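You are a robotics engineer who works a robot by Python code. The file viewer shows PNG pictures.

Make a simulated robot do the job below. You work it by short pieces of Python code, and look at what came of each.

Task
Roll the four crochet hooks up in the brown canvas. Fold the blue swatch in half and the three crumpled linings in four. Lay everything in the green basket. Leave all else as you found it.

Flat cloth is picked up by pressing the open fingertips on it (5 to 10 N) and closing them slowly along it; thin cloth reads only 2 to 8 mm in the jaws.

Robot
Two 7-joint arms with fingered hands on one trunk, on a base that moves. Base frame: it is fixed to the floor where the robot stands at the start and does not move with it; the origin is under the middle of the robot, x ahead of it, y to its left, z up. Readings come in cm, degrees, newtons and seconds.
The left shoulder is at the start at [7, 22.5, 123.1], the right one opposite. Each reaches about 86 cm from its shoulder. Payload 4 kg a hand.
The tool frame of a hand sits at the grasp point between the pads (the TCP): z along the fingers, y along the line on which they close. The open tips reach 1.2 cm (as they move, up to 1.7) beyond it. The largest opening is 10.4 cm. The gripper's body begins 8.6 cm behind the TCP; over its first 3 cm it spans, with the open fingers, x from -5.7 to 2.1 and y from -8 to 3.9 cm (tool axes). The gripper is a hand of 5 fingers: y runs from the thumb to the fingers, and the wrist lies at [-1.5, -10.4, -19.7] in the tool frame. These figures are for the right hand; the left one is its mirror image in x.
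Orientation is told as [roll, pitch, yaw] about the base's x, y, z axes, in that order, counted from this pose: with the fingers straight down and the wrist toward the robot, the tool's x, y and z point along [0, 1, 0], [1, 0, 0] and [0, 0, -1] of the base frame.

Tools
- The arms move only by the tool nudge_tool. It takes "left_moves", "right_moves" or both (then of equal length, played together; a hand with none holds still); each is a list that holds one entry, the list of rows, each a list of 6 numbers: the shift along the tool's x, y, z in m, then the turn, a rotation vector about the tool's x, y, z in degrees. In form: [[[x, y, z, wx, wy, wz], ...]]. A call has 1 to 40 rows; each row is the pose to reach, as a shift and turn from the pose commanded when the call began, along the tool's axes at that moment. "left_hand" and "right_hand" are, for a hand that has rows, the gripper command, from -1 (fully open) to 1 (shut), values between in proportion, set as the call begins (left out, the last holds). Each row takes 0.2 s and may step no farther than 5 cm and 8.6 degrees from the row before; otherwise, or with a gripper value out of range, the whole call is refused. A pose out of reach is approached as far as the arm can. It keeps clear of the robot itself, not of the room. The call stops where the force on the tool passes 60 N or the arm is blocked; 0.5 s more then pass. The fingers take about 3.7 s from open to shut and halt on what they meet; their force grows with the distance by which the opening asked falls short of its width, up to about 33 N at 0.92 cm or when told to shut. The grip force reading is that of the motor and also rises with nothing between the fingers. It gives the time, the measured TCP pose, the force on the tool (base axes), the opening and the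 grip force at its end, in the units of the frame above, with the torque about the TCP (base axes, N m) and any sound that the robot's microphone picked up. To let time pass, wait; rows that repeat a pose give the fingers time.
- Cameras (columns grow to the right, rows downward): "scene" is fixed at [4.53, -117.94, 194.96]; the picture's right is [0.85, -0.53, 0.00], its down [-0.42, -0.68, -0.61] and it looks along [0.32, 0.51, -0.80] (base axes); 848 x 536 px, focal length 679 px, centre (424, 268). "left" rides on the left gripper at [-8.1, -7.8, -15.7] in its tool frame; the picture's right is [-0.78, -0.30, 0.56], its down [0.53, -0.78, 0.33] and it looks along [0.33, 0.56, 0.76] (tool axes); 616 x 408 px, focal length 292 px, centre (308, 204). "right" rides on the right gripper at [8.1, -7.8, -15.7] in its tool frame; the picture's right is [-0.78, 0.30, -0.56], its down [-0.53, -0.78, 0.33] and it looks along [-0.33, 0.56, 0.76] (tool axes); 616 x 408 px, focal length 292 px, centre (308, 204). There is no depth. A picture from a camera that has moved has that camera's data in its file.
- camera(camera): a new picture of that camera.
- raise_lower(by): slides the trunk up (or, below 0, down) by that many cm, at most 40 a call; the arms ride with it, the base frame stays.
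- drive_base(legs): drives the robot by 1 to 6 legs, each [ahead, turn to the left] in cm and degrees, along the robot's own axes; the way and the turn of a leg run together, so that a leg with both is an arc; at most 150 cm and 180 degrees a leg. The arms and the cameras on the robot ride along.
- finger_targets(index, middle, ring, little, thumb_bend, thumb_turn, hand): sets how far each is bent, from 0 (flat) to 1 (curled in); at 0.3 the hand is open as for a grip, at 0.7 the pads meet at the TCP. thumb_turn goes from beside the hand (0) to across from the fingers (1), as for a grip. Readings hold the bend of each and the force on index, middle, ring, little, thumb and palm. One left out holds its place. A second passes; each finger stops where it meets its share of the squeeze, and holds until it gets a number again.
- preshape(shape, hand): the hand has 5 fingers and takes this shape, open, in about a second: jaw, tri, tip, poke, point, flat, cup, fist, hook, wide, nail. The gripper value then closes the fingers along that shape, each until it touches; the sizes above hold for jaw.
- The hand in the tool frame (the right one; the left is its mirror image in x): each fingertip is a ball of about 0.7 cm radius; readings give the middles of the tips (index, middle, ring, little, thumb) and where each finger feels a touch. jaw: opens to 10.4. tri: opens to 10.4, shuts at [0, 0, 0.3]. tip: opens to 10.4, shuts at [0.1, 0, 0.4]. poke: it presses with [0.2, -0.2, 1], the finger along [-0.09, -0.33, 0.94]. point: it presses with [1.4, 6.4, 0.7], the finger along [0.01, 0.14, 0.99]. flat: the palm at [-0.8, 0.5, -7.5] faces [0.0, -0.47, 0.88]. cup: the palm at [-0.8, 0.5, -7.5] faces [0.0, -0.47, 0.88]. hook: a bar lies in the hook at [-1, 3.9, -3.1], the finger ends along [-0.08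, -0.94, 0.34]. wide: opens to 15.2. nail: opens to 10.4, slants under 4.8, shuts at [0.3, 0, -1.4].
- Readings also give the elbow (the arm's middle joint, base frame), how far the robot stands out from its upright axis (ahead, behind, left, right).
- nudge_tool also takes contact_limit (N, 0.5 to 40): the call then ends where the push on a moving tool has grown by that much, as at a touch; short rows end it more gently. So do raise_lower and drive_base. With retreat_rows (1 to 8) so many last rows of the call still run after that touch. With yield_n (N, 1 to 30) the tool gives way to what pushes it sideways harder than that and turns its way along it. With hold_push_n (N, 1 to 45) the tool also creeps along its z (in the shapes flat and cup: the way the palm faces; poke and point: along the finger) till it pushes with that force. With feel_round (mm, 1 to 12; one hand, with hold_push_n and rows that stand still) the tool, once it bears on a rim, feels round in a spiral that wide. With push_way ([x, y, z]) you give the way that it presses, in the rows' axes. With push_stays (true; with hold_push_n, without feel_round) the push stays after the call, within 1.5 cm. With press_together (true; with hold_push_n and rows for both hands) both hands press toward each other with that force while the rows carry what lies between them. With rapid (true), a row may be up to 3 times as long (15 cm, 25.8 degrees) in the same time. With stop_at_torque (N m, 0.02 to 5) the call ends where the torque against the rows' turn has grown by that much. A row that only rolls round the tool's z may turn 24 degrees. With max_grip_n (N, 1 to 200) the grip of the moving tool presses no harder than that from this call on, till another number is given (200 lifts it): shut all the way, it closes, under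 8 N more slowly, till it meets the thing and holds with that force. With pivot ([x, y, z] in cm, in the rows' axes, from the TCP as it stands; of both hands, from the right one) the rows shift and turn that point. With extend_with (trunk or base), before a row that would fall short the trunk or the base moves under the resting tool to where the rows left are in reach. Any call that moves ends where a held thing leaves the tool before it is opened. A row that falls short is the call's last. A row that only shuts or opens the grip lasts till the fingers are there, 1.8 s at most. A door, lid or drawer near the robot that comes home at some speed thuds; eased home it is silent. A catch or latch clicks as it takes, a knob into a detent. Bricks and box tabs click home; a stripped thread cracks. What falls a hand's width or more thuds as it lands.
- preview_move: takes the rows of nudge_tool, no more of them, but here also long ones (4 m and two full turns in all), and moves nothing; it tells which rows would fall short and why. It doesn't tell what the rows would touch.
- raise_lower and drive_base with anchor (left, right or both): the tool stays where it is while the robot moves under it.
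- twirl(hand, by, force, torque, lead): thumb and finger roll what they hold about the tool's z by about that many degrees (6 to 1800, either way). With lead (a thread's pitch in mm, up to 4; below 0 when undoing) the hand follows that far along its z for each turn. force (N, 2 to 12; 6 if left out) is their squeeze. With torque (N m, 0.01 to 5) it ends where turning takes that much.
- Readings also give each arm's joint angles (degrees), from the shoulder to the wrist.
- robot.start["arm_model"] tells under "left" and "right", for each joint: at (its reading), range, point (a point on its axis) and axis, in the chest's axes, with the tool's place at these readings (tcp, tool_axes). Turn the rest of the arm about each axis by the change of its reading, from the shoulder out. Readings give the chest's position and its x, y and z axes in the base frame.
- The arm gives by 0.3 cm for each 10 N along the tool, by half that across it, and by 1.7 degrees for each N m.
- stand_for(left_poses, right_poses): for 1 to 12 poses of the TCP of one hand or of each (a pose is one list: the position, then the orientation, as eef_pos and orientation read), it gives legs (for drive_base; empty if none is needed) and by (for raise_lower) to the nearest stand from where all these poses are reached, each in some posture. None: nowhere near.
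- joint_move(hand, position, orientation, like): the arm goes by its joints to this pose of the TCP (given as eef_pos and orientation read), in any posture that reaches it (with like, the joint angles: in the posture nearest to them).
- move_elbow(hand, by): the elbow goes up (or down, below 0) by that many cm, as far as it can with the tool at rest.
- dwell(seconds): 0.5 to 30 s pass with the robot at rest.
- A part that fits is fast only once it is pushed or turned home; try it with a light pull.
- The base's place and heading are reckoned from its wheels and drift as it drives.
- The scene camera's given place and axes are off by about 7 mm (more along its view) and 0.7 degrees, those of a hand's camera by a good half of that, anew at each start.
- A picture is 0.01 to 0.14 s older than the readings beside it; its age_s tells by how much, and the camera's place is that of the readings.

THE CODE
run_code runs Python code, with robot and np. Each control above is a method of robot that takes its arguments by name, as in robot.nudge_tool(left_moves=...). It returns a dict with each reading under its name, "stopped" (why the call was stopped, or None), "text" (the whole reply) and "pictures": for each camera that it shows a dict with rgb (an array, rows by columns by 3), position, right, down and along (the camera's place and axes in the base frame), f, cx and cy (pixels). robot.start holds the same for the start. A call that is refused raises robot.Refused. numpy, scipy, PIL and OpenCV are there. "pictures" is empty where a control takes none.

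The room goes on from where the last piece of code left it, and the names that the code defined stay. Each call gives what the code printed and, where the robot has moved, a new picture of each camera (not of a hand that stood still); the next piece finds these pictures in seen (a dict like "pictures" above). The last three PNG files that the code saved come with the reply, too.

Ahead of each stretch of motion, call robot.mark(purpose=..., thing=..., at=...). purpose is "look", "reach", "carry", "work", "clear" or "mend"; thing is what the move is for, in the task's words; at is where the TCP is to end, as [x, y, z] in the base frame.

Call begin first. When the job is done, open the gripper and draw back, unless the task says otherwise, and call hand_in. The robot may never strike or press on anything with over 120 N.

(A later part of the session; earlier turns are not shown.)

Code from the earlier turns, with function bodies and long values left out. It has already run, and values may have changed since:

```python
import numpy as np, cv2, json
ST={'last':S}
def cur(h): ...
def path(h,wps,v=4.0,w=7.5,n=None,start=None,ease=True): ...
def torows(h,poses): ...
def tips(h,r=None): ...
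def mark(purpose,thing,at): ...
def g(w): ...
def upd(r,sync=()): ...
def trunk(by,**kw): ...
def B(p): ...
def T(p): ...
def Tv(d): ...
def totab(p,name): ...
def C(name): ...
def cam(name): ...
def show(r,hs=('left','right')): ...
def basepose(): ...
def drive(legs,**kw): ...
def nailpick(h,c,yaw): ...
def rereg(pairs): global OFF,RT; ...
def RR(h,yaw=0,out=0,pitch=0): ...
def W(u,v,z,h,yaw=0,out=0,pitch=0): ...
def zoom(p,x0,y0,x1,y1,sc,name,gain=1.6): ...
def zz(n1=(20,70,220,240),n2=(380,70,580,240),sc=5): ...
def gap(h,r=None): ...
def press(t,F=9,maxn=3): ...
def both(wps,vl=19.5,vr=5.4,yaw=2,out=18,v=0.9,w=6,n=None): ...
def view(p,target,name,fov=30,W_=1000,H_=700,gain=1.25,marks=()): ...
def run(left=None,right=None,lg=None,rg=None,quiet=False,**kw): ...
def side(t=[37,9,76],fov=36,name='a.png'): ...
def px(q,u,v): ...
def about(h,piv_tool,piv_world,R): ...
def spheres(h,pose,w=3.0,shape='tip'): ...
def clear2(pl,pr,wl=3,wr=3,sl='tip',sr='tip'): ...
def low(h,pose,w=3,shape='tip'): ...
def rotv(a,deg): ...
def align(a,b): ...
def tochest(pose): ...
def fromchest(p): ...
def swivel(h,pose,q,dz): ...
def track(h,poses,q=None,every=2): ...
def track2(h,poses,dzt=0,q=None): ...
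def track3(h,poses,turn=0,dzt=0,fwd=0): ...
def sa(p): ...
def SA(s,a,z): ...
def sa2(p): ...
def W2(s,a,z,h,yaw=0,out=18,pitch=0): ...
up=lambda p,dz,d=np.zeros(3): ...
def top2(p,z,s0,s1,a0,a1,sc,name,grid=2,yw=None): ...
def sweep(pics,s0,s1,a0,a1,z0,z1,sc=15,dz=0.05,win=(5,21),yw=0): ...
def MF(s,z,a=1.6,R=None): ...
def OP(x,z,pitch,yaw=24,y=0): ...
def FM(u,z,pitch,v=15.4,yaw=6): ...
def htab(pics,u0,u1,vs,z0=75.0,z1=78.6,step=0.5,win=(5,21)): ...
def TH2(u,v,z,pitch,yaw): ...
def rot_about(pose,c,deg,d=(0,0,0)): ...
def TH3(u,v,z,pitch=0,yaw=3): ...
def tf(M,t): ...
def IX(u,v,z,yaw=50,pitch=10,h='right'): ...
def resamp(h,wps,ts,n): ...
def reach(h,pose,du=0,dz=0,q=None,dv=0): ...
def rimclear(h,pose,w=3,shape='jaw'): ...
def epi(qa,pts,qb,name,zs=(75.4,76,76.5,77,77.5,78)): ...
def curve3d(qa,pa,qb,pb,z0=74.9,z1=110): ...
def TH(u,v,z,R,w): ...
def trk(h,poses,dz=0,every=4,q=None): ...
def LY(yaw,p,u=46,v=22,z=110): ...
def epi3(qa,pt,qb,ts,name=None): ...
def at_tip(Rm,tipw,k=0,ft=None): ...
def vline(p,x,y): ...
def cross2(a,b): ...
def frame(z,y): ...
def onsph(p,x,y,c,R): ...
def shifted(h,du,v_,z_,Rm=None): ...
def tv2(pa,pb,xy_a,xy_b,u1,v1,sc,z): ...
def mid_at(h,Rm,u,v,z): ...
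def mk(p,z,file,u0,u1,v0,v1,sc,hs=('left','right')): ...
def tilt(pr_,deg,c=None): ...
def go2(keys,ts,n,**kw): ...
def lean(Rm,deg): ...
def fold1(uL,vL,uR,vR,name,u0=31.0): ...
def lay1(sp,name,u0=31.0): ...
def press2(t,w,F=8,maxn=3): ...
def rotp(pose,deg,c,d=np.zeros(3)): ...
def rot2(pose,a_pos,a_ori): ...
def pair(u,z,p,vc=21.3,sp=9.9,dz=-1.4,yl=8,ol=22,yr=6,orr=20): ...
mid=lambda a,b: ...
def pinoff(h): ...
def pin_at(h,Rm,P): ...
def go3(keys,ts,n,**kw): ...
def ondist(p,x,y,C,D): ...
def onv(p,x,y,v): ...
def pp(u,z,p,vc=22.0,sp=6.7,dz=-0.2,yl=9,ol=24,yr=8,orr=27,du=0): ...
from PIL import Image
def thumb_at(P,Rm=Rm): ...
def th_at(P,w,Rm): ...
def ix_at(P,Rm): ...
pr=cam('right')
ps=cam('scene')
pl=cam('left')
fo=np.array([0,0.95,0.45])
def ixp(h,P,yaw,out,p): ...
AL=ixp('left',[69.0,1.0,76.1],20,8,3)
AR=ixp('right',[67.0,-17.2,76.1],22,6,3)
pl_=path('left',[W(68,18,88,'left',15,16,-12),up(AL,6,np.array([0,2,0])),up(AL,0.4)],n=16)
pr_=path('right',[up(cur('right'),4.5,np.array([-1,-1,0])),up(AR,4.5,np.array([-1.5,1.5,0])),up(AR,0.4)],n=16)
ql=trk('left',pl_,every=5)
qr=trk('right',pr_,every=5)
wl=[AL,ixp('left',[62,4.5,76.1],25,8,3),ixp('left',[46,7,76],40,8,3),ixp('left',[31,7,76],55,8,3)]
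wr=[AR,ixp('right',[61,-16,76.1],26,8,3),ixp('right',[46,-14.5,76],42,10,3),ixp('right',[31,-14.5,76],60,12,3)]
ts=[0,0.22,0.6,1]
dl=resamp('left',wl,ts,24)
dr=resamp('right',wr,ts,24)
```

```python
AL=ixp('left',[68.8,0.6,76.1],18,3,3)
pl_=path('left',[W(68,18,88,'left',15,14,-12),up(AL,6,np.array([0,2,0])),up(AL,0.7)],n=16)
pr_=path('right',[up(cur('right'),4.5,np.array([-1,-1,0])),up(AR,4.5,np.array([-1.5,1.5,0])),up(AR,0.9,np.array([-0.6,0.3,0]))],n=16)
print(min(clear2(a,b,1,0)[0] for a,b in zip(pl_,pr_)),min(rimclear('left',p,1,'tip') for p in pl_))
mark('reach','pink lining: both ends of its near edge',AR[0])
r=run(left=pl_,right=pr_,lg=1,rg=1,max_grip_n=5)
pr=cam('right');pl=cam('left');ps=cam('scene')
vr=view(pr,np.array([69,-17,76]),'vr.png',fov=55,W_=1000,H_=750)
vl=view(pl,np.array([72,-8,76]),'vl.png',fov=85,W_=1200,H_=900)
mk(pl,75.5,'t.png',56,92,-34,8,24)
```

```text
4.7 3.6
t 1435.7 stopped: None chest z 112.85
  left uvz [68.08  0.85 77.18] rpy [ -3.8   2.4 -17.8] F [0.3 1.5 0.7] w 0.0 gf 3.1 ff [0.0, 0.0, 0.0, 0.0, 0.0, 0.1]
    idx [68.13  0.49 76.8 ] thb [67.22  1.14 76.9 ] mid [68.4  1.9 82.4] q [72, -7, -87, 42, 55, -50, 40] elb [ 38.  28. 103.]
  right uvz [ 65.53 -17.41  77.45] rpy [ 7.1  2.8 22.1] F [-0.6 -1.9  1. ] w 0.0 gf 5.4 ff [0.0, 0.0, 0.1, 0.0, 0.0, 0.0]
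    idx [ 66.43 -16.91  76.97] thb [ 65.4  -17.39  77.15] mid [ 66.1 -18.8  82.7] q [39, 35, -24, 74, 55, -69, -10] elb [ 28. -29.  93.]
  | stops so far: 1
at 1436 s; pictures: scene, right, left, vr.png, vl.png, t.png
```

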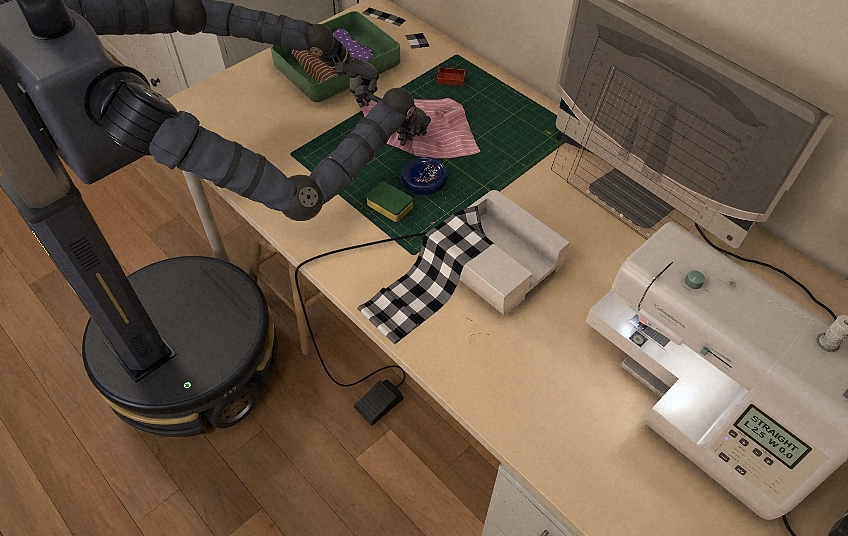

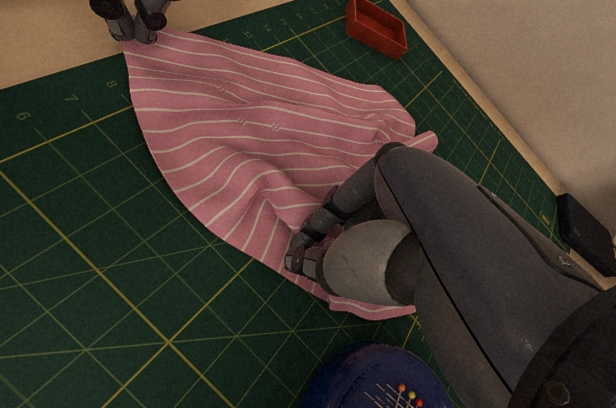

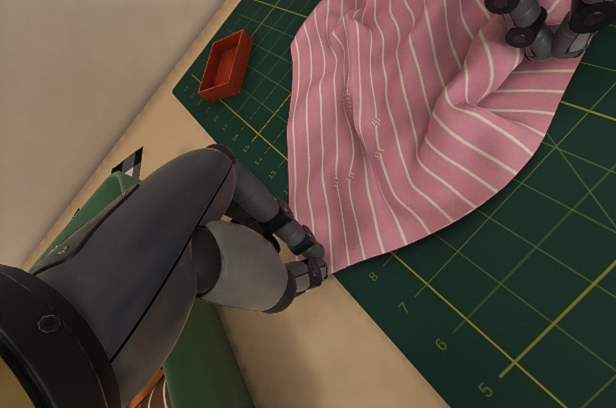

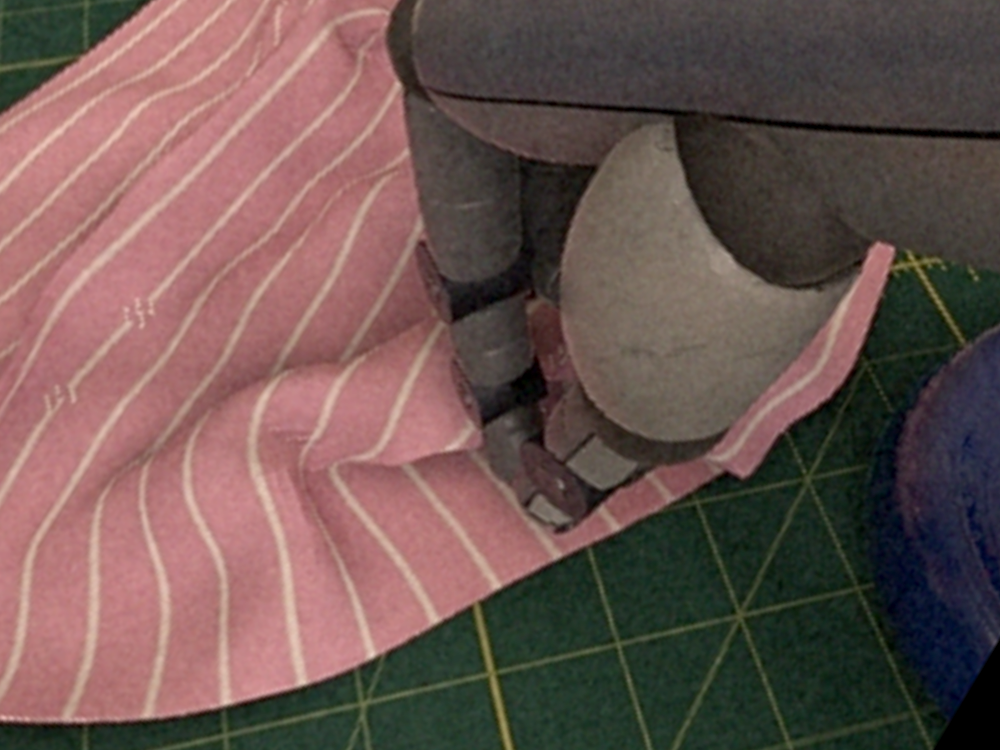

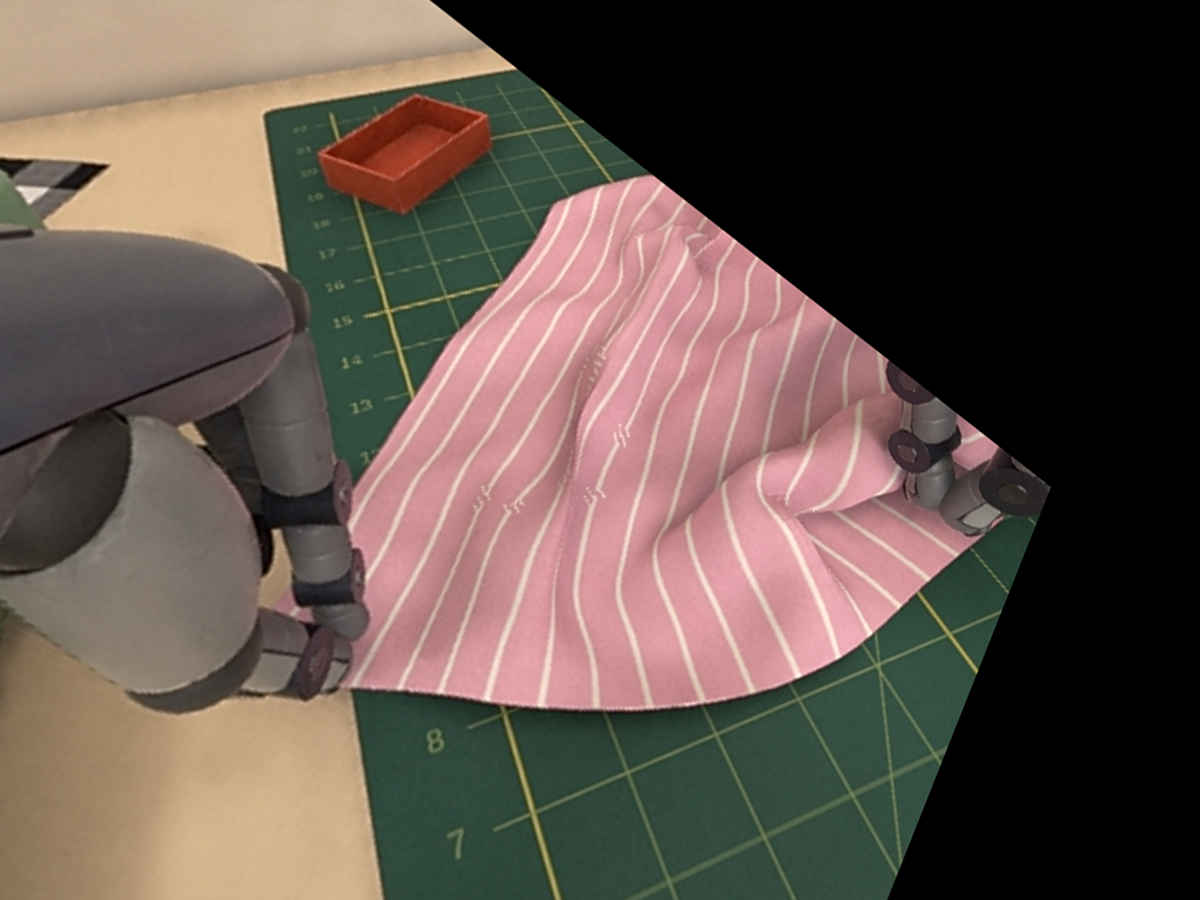

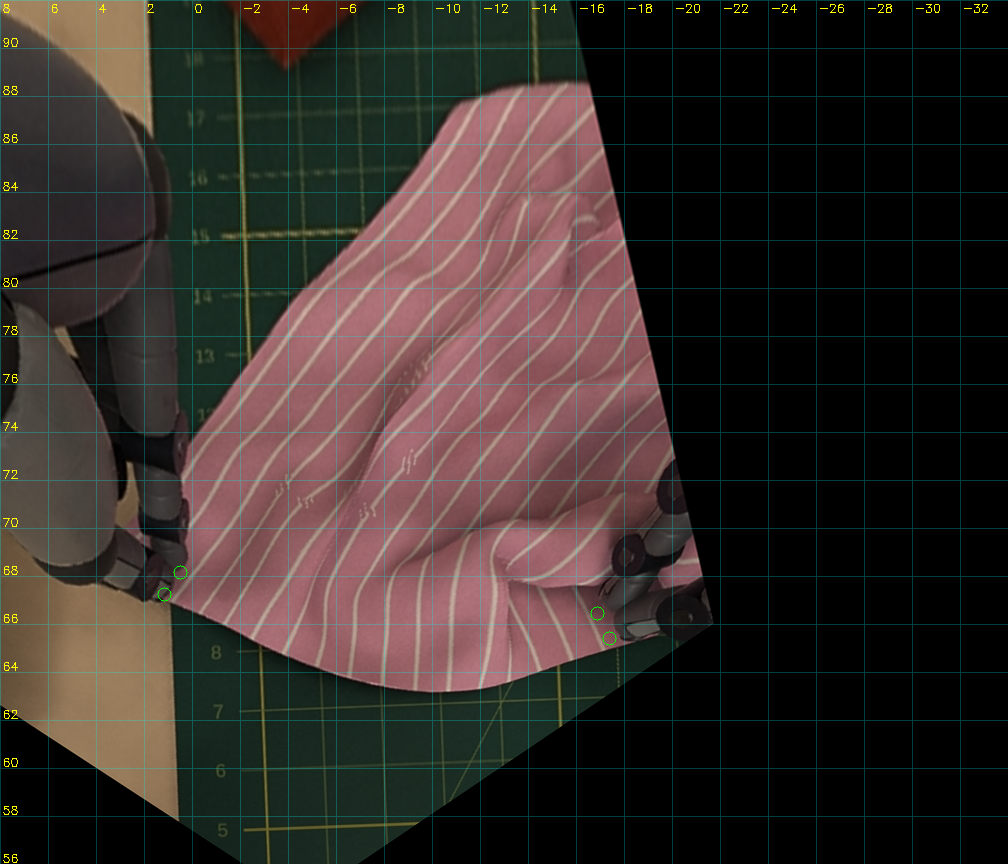

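```python
def ixq(h,P,yaw,out,p):
    Rm=RR(h,yaw,out,p);return (np.array(P,float)-Rm@np.array(ST['last'][h+'_fingertips'])[0],Rm)
AL=ixq('left',[69.0,0.0,76.0],18,3,3);AR=ixq('right',[66.6,-16.9,76.0],22,6,3)
mark('work','pink lining: slide it flat',(31,-14,76.3))
r=run(left=[up(AL,0.5),AL,AL,AL],right=[up(AR,0.5),AR,AR,AR],hold_push_n=6)
zl=tips('left')[0][2];zr=tips('right')[0][2]
wl=[cur('left'),ixq('left',[62,2.2,zl-0.25],24,3,3),ixq('left',[52,4,zl-0.35],33,4,3)]
wr=[cur('right'),ixq('right',[61,-16.3,zr],26,7,3),ixq('right',[52,-15.3,zr],36,9,3)]
dl=resamp('left',wl,[0,0.45,1],14);dr=resamp('right',wr,[0,0.45,1],14)
print(min(clear2(a,b,0,0)[0] for a,b in zip(dl,dr)),min(rimclear('left',p,0,'tip') for p in dl))
r=run(left=dl,right=dr,hold_push_n=6)
pr=cam('right');pl=cam('left');ps=cam('scene')
mk(ps,75.5,'t.png',44,88,-34,14,22)
```

```text
t 1437.7 stopped: None chest z 112.86
  left uvz [68.88  0.31 76.35] rpy [ -3.8   2.3 -17.9] F [0.  0.1 6.4] w 0.0 gf 4.9 ff [0.0, 0.0, 0.0, 0.0, 0.1, 0.0]
    idx [ 6.883e+01 -7.000e-02  7.609e+01] thb [68.04  0.71 76.07] mid [69.1  1.5 81.8] q [71, -11, -86, 34, 57, -47, 36] elb [ 38.  26. 103.]
  right uvz [ 65.64 -17.44  76.47] rpy [ 7.   2.6 22. ] F [ 0.1 -1.   3.5] w 0.0 gf 4.9 ff [0.0, 0.0, 0.0, 0.0, 0.1, 0.1]
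    idx [ 66.54 -16.94  76.  ] thb [ 65.58 -17.35  76.2 ] mid [ 66.1 -18.8  82. ] q [39, 34, -24, 72, 55, -68, -11] elb [ 28. -29.  92.]
  | stops so far: 1
4.8 1.8
t 1441.0 stopped: None chest z 112.85
  left uvz [52.26  4.29 76.23] rpy [ -4.9   1.6 -32.7] F [2.8 0.7 5.1] w 0.0 gf 5.0 ff [0.1, 0.0, 0.1, 0.0, 0.0, 0.1]
    idx [52.37  3.91 75.84] thb [51.82  4.7  76.01] mid [52.8  5.5 81.7] q [66, 16, -89, 93, 42, -57, 53] elb [ 36.  42. 100.]
  right uvz [ 51.21 -16.06  76.47] rpy [10.5  2.4 36. ] F [-0.2 -1.5  3. ] w 0.0 gf 5.1 ff [0.0, 0.0, 0.1, 0.1, 0.1, 0.0]
    idx [ 51.94 -15.34  76.01] thb [ 51.12 -15.98  76.21] mid [ 52.2 -17.6  81.9] q [16, 48, -16, 101, 68, -69, -13] elb [ 17. -35.  92.]
  | stops so far: 1
at 1441 s; pictures: scene, right, left, t.png
```

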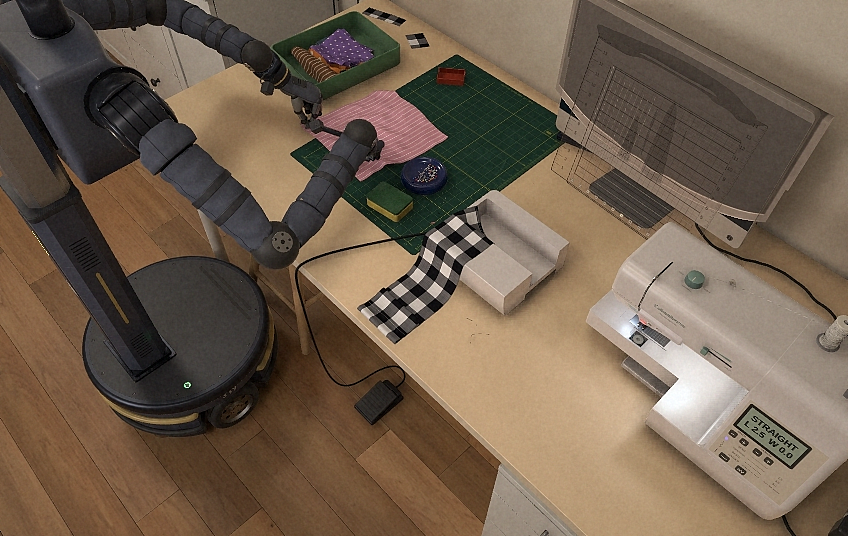

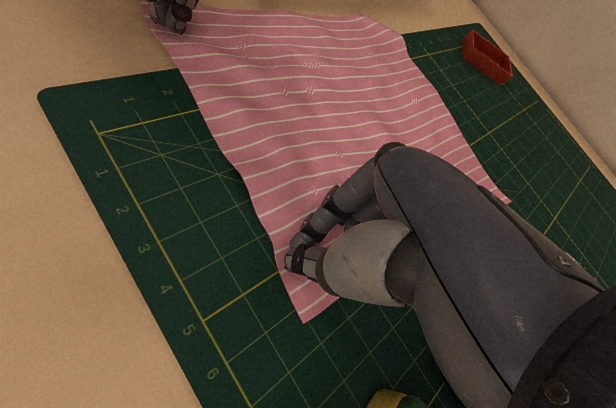

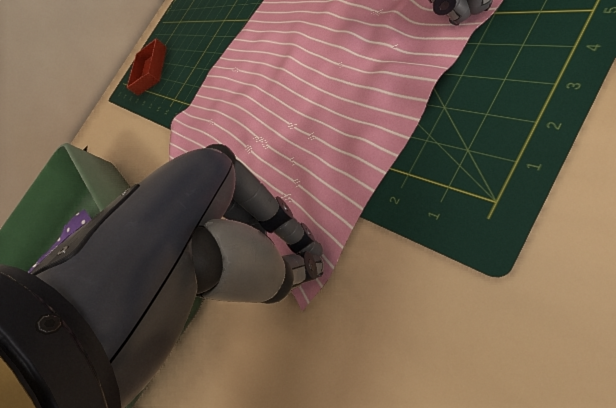

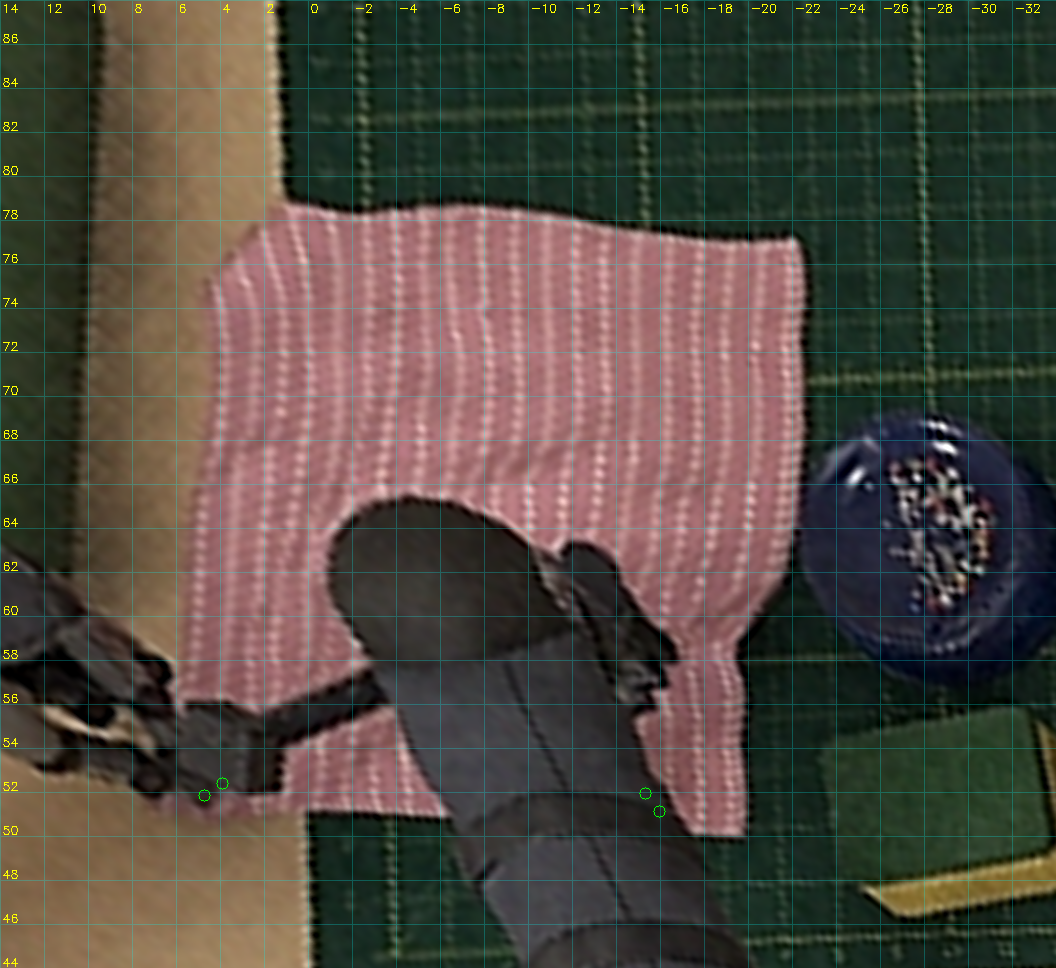

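```python
wl=[cur('left'),ixq('left',[45.5,6.3,75.8],42,4,3),ixq('left',[38,6.7,75.8],52,5,3),ixq('left',[30.4,6.7,75.8],62,6,3)]
wr=[cur('right'),ixq('right',[45.3,-13.4,76.0],43,9,3),ixq('right',[38,-13.1,75.7],52,10,3),ixq('right',[30.4,-13.1,75.65],62,11,3)]
ts=[0,0.33,0.66,1]
dl=resamp('left',wl,ts,18);dr=resamp('right',wr,ts,18)
print(min(clear2(a,b,0,0)[0] for a,b in zip(dl,dr)),min(rimclear('left',p,0,'tip') for p in dl))
trk('left',dl,every=9);trk('right',dr,every=9)
pv=robot.preview_move(left_moves=[torows('left',dl)],right_moves=[torows('right',dr)]);print(pv['text'].split('\n')[0][:200])
if 'every row' in pv['text'] and 'short' not in pv['text']:
    r=run(left=dl,right=dr,hold_push_n=6)
    pr=cam('right');pl=cam('left');ps=cam('scene')
    mk(ps,75.3,'t.png',22,64,-24,16,24)
    mk(pr,75.3,'t2.png',22,64,-24,16,24)
```

```text
13.5 3.2
0 [ 66  18 -90  94  44 -57  51] err 0.0 elb(chest) [ 36.  31. -13.] wr [ 45.   1. -17.]
9 [ 63  28 -94 115  42 -55  47] err 0.0 elb(chest) [ 34.  36. -14.] wr [ 36.   5. -17.]
17 [ 61  30 -98 127  39 -55  44] err 0.0 elb(chest) [ 33.  37. -15.] wr [ 29.   6. -17.]
0 [ 15  48 -16 102  69 -69 -13] err 0.0 elb(chest) [ 15. -47. -21.] wr [ 44. -38. -17.]
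9 [ -5  57  -8 118  77 -65 -20] err 0.0 elb(chest) [  7. -50. -19.] wr [ 36. -37. -17.]
17 [-28  63   4 128  86 -62 -33] err 0.0 elb(chest) [  2. -52. -14.] wr [ 29. -37. -18.]
every row is in reach
t 1445.2 stopped: None chest z 112.85
  left uvz [30.52  6.97 76.26] rpy [ -7.7   1.  -61.6] F [ 2.2 -1.2  5.6] w 0.0 gf 4.6 ff [0.0, 0.0, 0.0, 0.0, 0.1, 0.0]
    idx [30.41  6.57 75.89] thb [30.51  7.64 75.98] mid [31.8  7.9 81.7] q [58, 30, -96, 127, 37, -57, 44] elb [32. 49. 97.]
  right uvz [ 30.06 -14.22  76.22] rpy [13.6  1.3 62. ] F [ 0.4 -1.   0.8] w 0.02 gf 4.8 ff [0.0, 0.1, 0.0, 0.0, 0.0, 0.0]
    idx [ 30.3  -13.27  75.82] thb [ 29.93 -14.3   75.93] mid [ 31.7 -15.4  81.2] q [-29, 63, 5, 128, 86, -61, -34] elb [  4. -41.  99.]
  | stops so far: 1
at 1445 s; pictures: scene, right, left, t.png, t2.png
```

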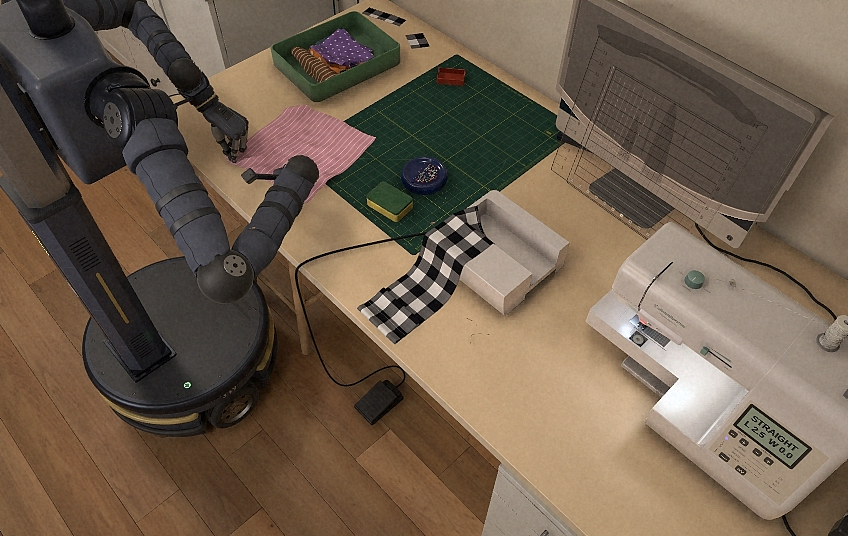

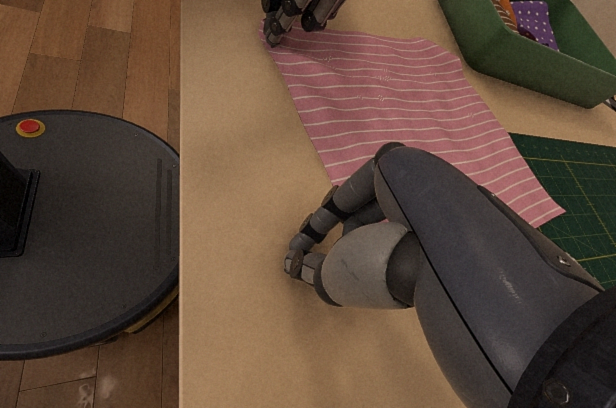

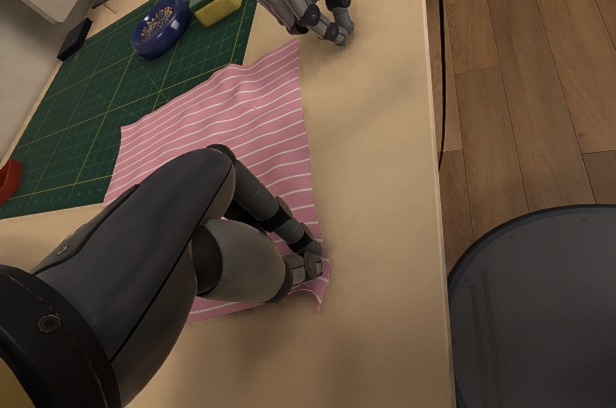

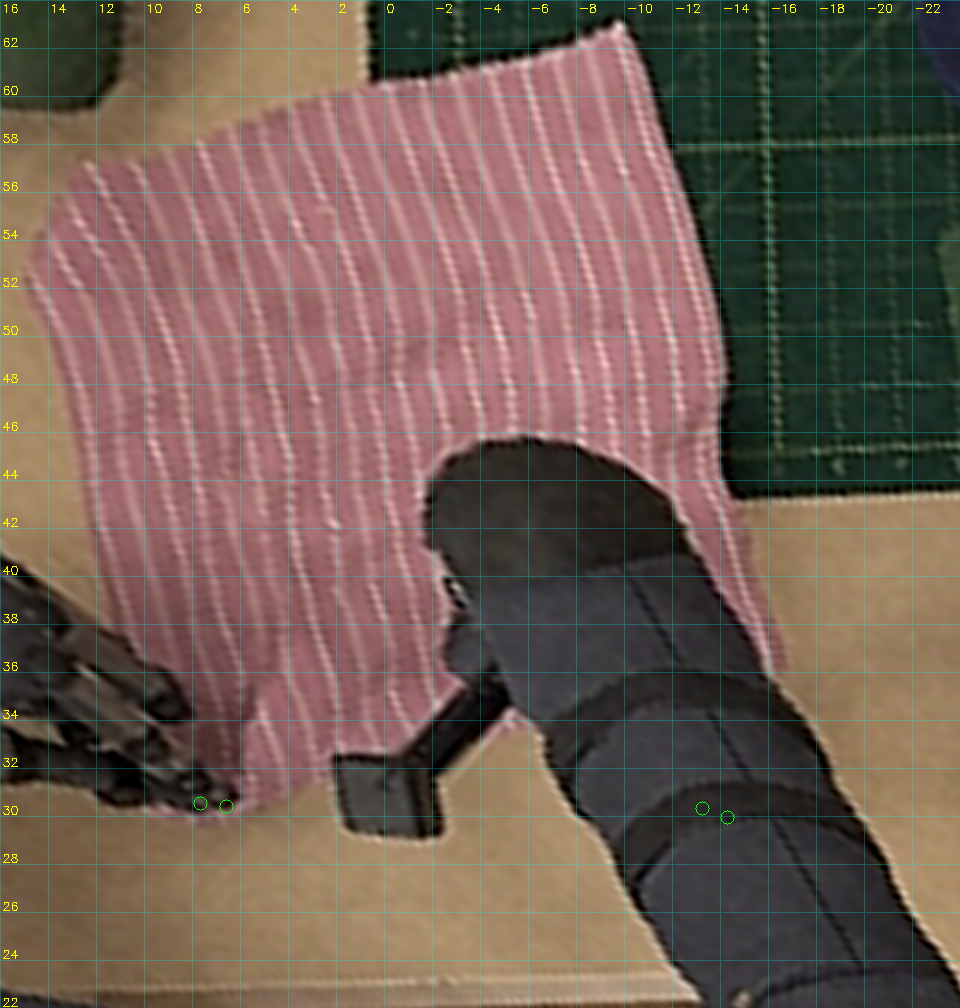

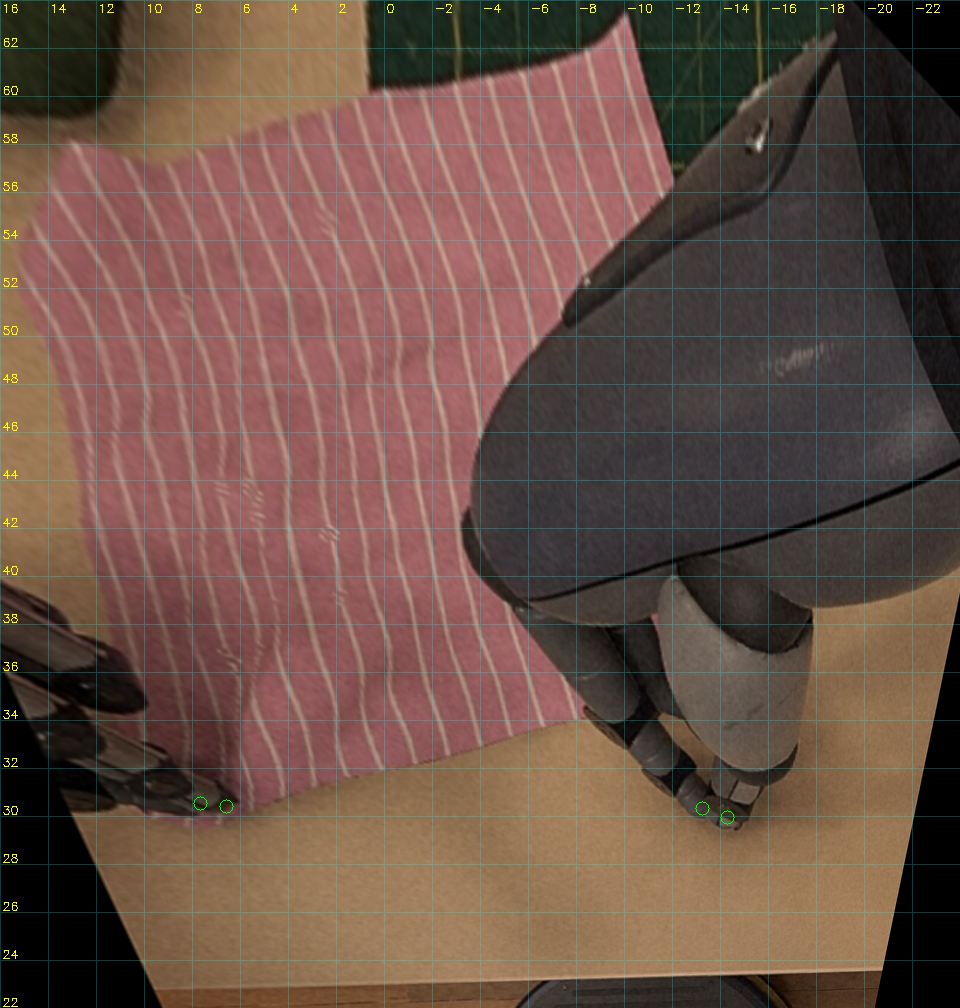

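```python
mark('reach','pink lining: middle line for the first fold',(55,2,76.4))
r=trunk(10)
HL=W(34.5,2,85,'left',72,4,0);HR=W(53,-1.5,84,'right',85,3,0)
pl_=path('left',[HL],n=12);pr_=path('right',[W(42,-10,86,'right',72,7,0),HR],n=12)
print(min(clear2(a,b,3.5,3.5)[0] for a,b in zip(pl_,pr_)),min(rimclear('right',p,3.5,'tip') for p in pr_))
r=run(left=pl_,right=pr_,lg=g(3.5),rg=g(3.5))
pr=cam('right');pl=cam('left');ps=cam('scene')
vr=view(pr,np.array([54,13,75.5]),'vr.png',fov=35,W_=1000,H_=750)
mk(pl,75.2,'t.png',24,66,-20,20,24)
mk(pr,75.2,'t2.png',24,66,-20,20,24)
```

```text
8.8 10.8
t 1449.9 stopped: None chest z 122.87
  left uvz [34.61  1.92 84.99] rpy [ -3.2   0.2 -71.9] F [ 0.7  1.6 -0.7] w 3.56 gf 0.0 ff [0.0, 0.0, 0.0, 0.0, 0.0, 0.0]
    idx [35.27 -0.47 84.6 ] thb [33.74  4.44 84.64] mid [35.5  2.6 89.6] q [63, 20, -98, 114, 45, -51, 30] elb [ 35.  44. 108.]
  right uvz [52.99 -1.56 83.95] rpy [ 3.1  0.  85.3] F [-1.1 -0.8  1.2] w 3.3 gf 0.2 ff [0.1, 0.0, 0.1, 0.0, 0.0, 0.0]
    idx [53.2   0.91 83.54] thb [52.76 -4.14 83.57] mid [54.1 -2.  88.5] q [35, 29, -36, 85, 74, -80, -55] elb [ 27. -26. 100.]
  | stops so far: 1
at 1450 s; pictures: scene, right, left, vr.png, t.png, t2.png
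```

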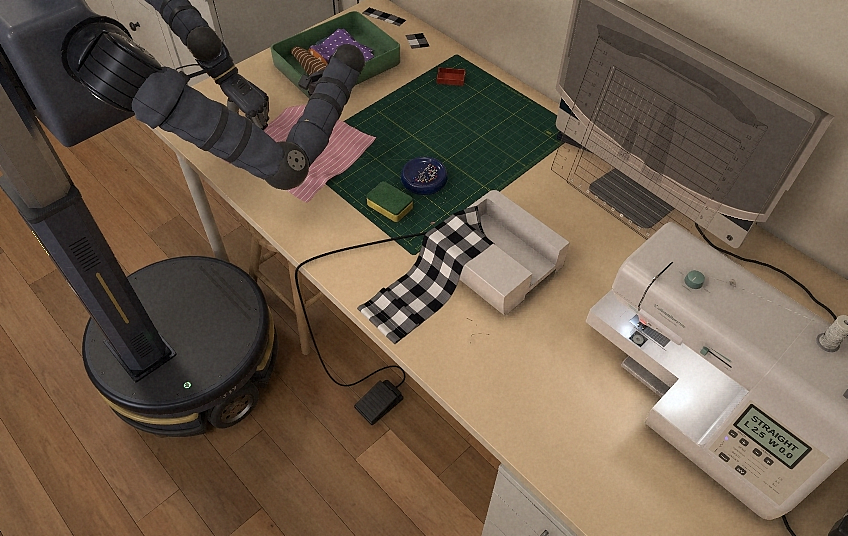

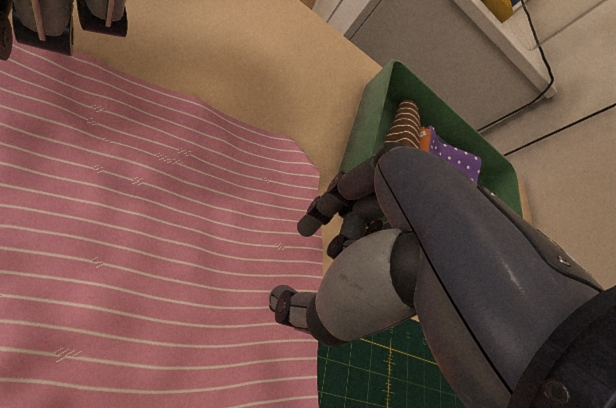

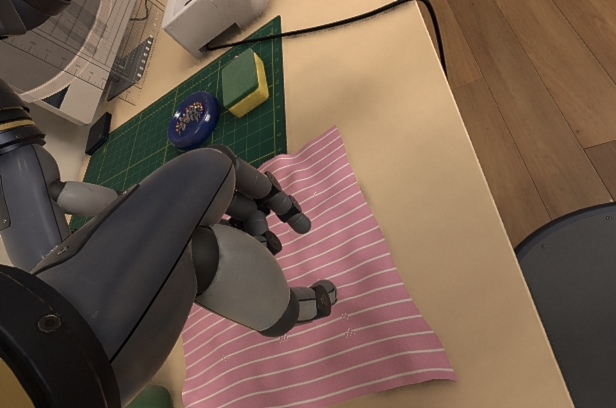

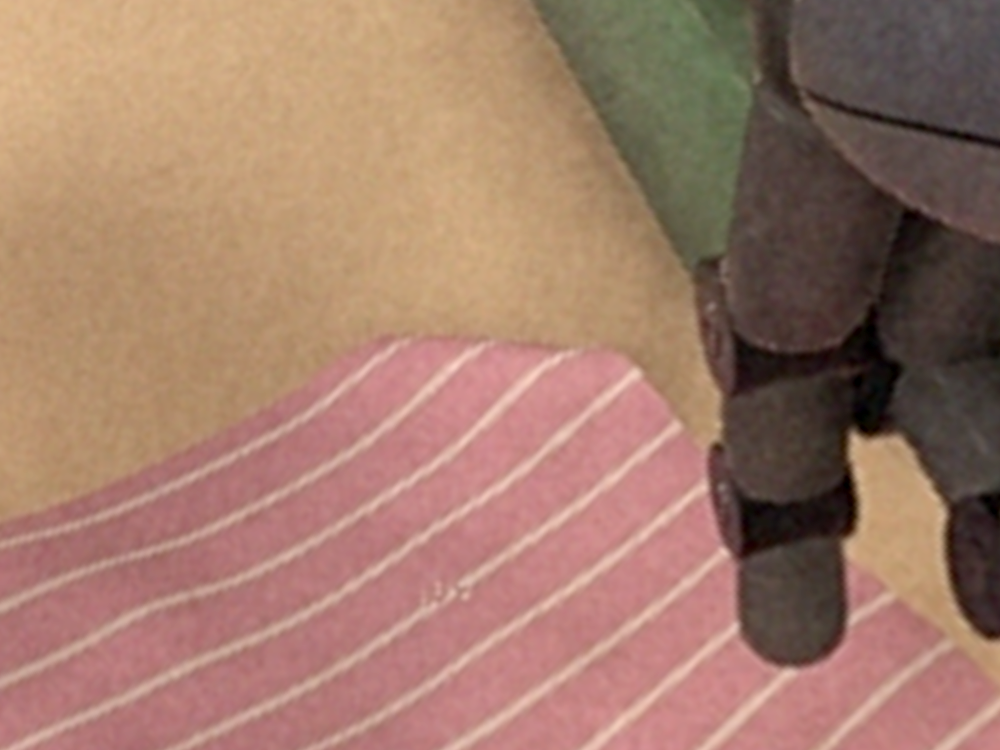

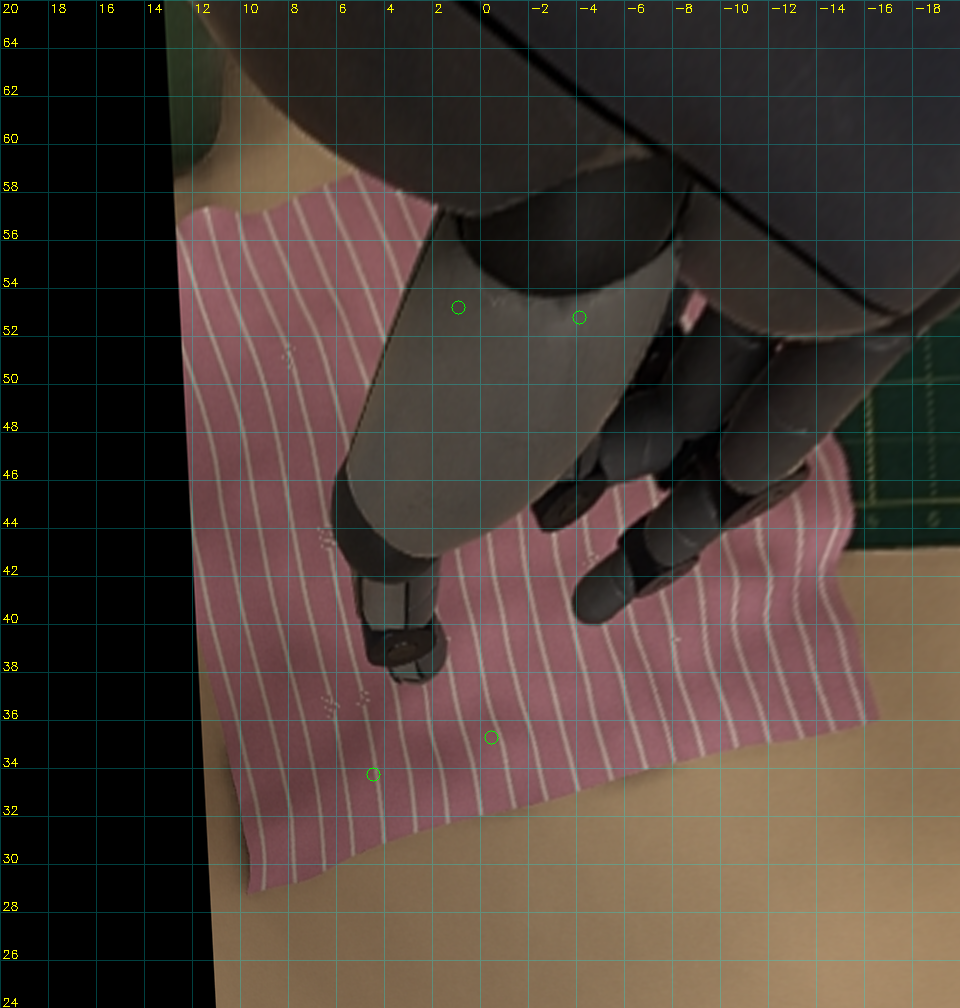

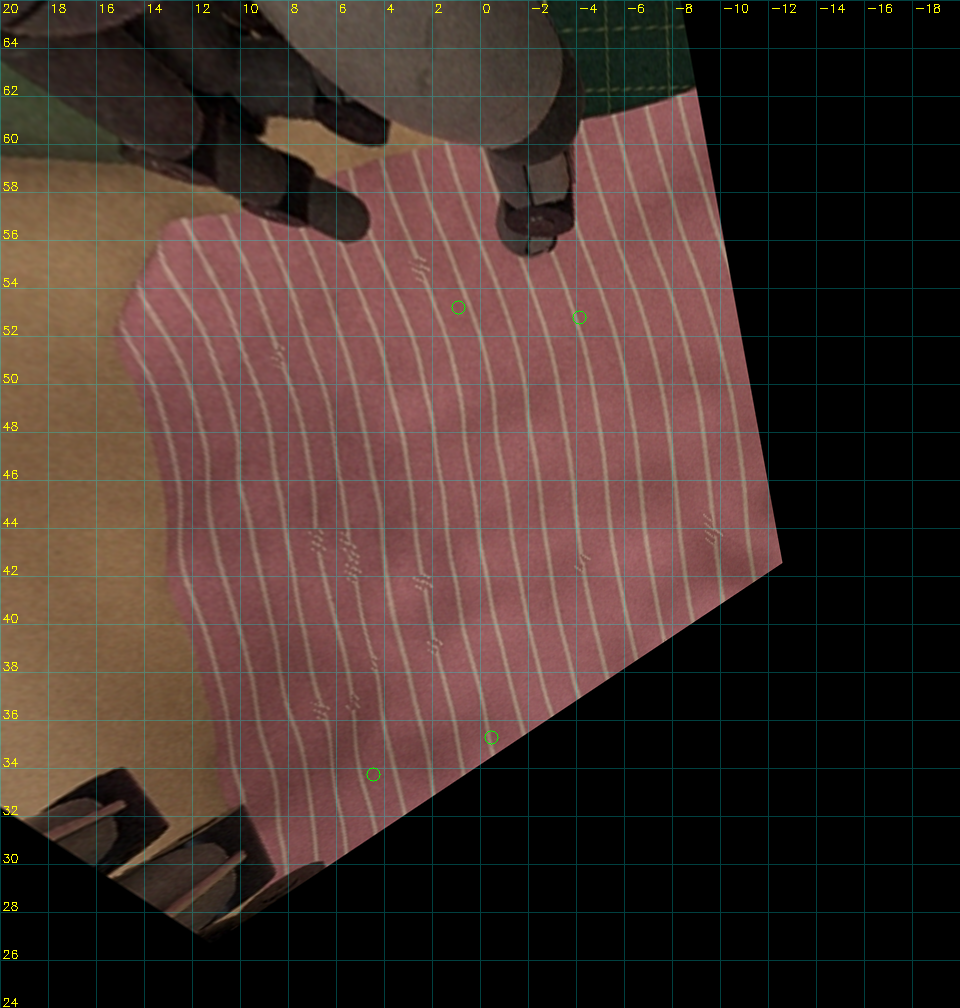

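```python
def rotview(p,z,c,yaw,hw,hh,sc,file,marks=()):
    e1=np.array([np.cos(np.radians(yaw)),np.sin(np.radians(yaw)),0]);e2=np.array([-e1[1],e1[0],0])
    x,y=np.meshgrid((np.arange(int(2*hw*sc))/sc-hw),(hh-np.arange(int(2*hh*sc))/sc))
    X=np.array([c[0],c[1],z])+y[...,None]*e1-x[...,None]*e2;d=X-p['position'];zz=d@p['along']
    im=cv2.remap(np.ascontiguousarray(p['rgb']),(p['cx']+p['f']*(d@p['right'])/zz).astype('f4'),(p['cy']+p['f']*(d@p['down'])/zz).astype('f4'),cv2.INTER_CUBIC)
    im=np.clip((im/255.)**0.8*255*1.3,0,255).astype('u1')
    for M in marks:
        q=np.array([M[0]-c[0],M[1]-c[1],0]);cv2.drawMarker(im,(int((hw-q@e2)*sc),int((hh-q@e1)*sc)),(0,255,255),cv2.MARKER_CROSS,14,1)
    Image.fromarray(im).save(file)
    return lambda px,py:(np.array([c[0],c[1],z])+(hh-py/sc)*e1-(px/sc-hw)*e2).round(2)
M=[(35.2,-2.4),(56.6,3.2)]
f1=rotview(pr,75.3,(46,0),14,16,16,32,'t.png',M);f2=rotview(pl,75.3,(46,0),14,16,16,32,'t2.png',M)
for Pp in [(56.6,3.2)]:
    print(rimclear('right',W(*Pp,76.35,'right',104,0,0),3.5,'tip'),reach('right',W(*Pp,76.35,'right',104,0,0)))
```

```text
3.3 ([44, 15, -43, 54, 75, -79, -85], 0.0, [30.0, -30.0, -22.0])
at 1450 s; pictures: t.png, t2.png
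```

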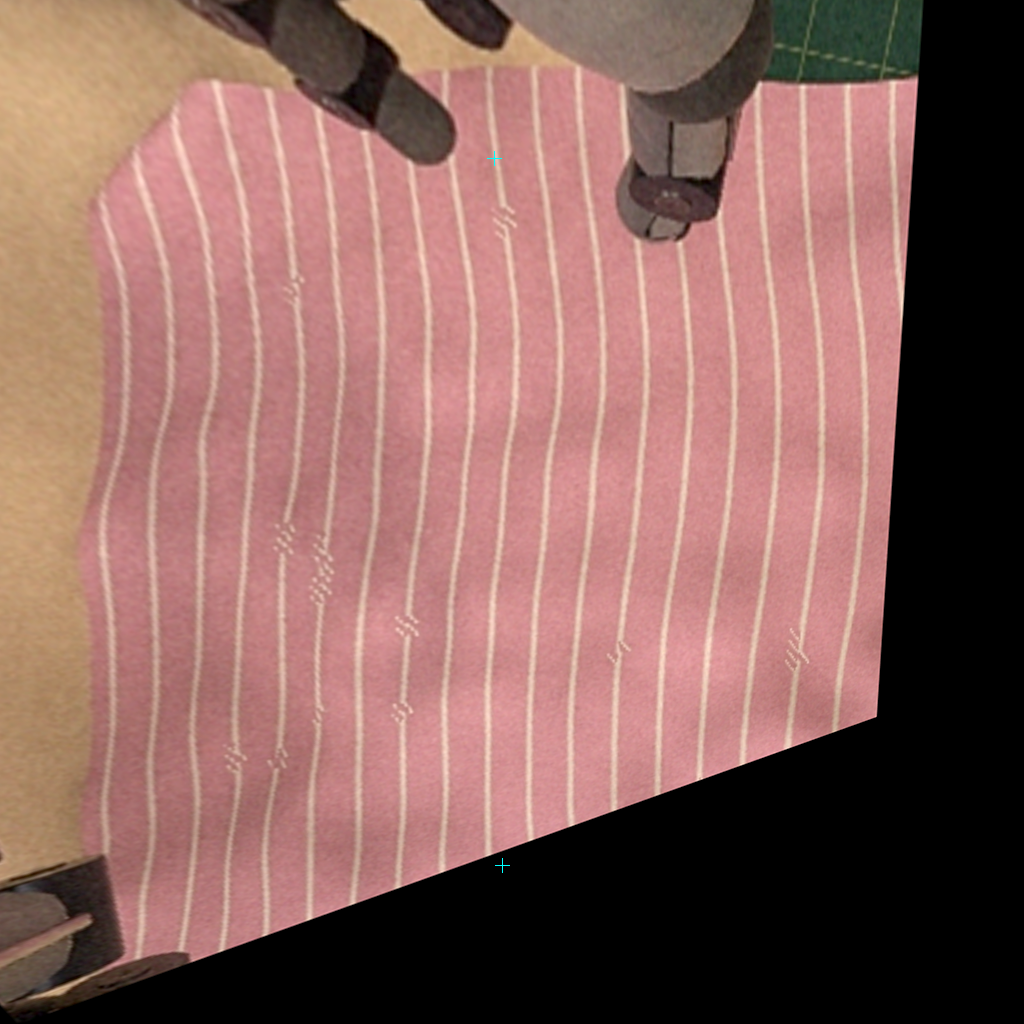

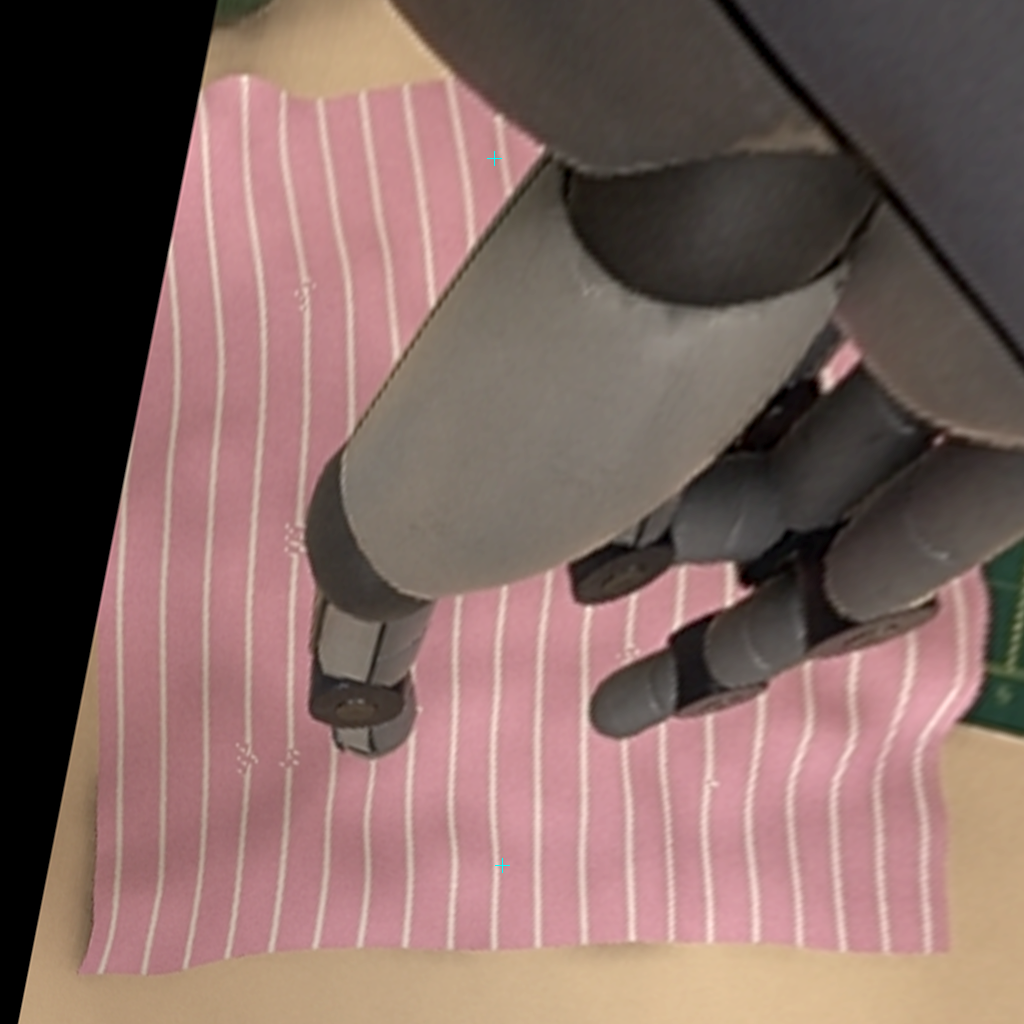

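```python
a=f2(480,862);b=f1(489,160);print(a,b)
yaw=np.degrees(np.arctan2(b[1]-a[1],b[0]-a[0]));print(yaw)
PL=W(a[0],a[1],76.35,'left',90-yaw,0,0);PR=W(b[0],b[1],76.45,'right',90+yaw,0,1)
pl_=path('left',[up(PL,3.5),up(PL,0.9)],n=8);pr_=path('right',[up(PR,3.5,np.array([-0.5,-0.5,0])),up(PR,0.9)],n=8)
print('clear',min(clear2(x,y,3.4,3.4)[0] for x,y in zip(pl_,pr_)),min(rimclear('right',p,3.4,'tip') for p in pr_))
r=run(left=pl_,right=pr_,lg=g(3.4),rg=g(3.2),quiet=True)
mark('work','pink lining: first fold',(42,11.5,76.7))
r=press2({'left':PL,'right':PR},{'left':3.4,'right':3.2},8)
pr=cam('right');pl=cam('left')
f1=rotview(pr,75.1,(53,2.5),14,10,10,48,'t.png',tips('right')[[0,4]]);f2=rotview(pl,75.1,(39,-1),14,10,10,48,'t2.png',tips('left')[[0,4]])
```

```text
[35.15 -1.68 75.3 ] [56.5   3.36 75.3 ]
13.282395134855712
clear 8.9 3.3
t 1454.3 stopped: None chest z 122.93
  left uvz [35.31 -1.73 76.27] rpy [  1.   -0.2 -76.7] F [1.5 0.8 7. ] w 3.15 gf 0.1 ff [0.0, 0.0, 0.0, 0.1, 0.4, 0.1]
    idx [35.91 -4.12 75.89] thb [34.7   0.65 75.95] mid [35.9 -1.2 81. ] q [56, 11, -104, 97, 38, -42, 24] elb [ 34.  39. 104.]
  right uvz [56.48  3.35 76.46] rpy [  0.7   0.  103.2] F [-1.7 -1.4  9.5] w 2.86 gf 0.1 ff [0.0, 0.0, 0.0, 0.0, 0.4, 0.0]
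    idx [55.93  5.7  76.11] thb [56.96  0.95 76.04] mid [57.4  3.2 81.1] q [44, 15, -43, 54, 75, -79, -84] elb [ 32. -18. 101.]
  | left_touch: [-, -, -, -, [-0.25, -2.75, 1.33]] | right_touch: [-, -, -, -, [0.42, -2.75, 1.3]] | stops so far: 1
at 1454 s; pictures: scene, right, left, t.png, t2.png
```

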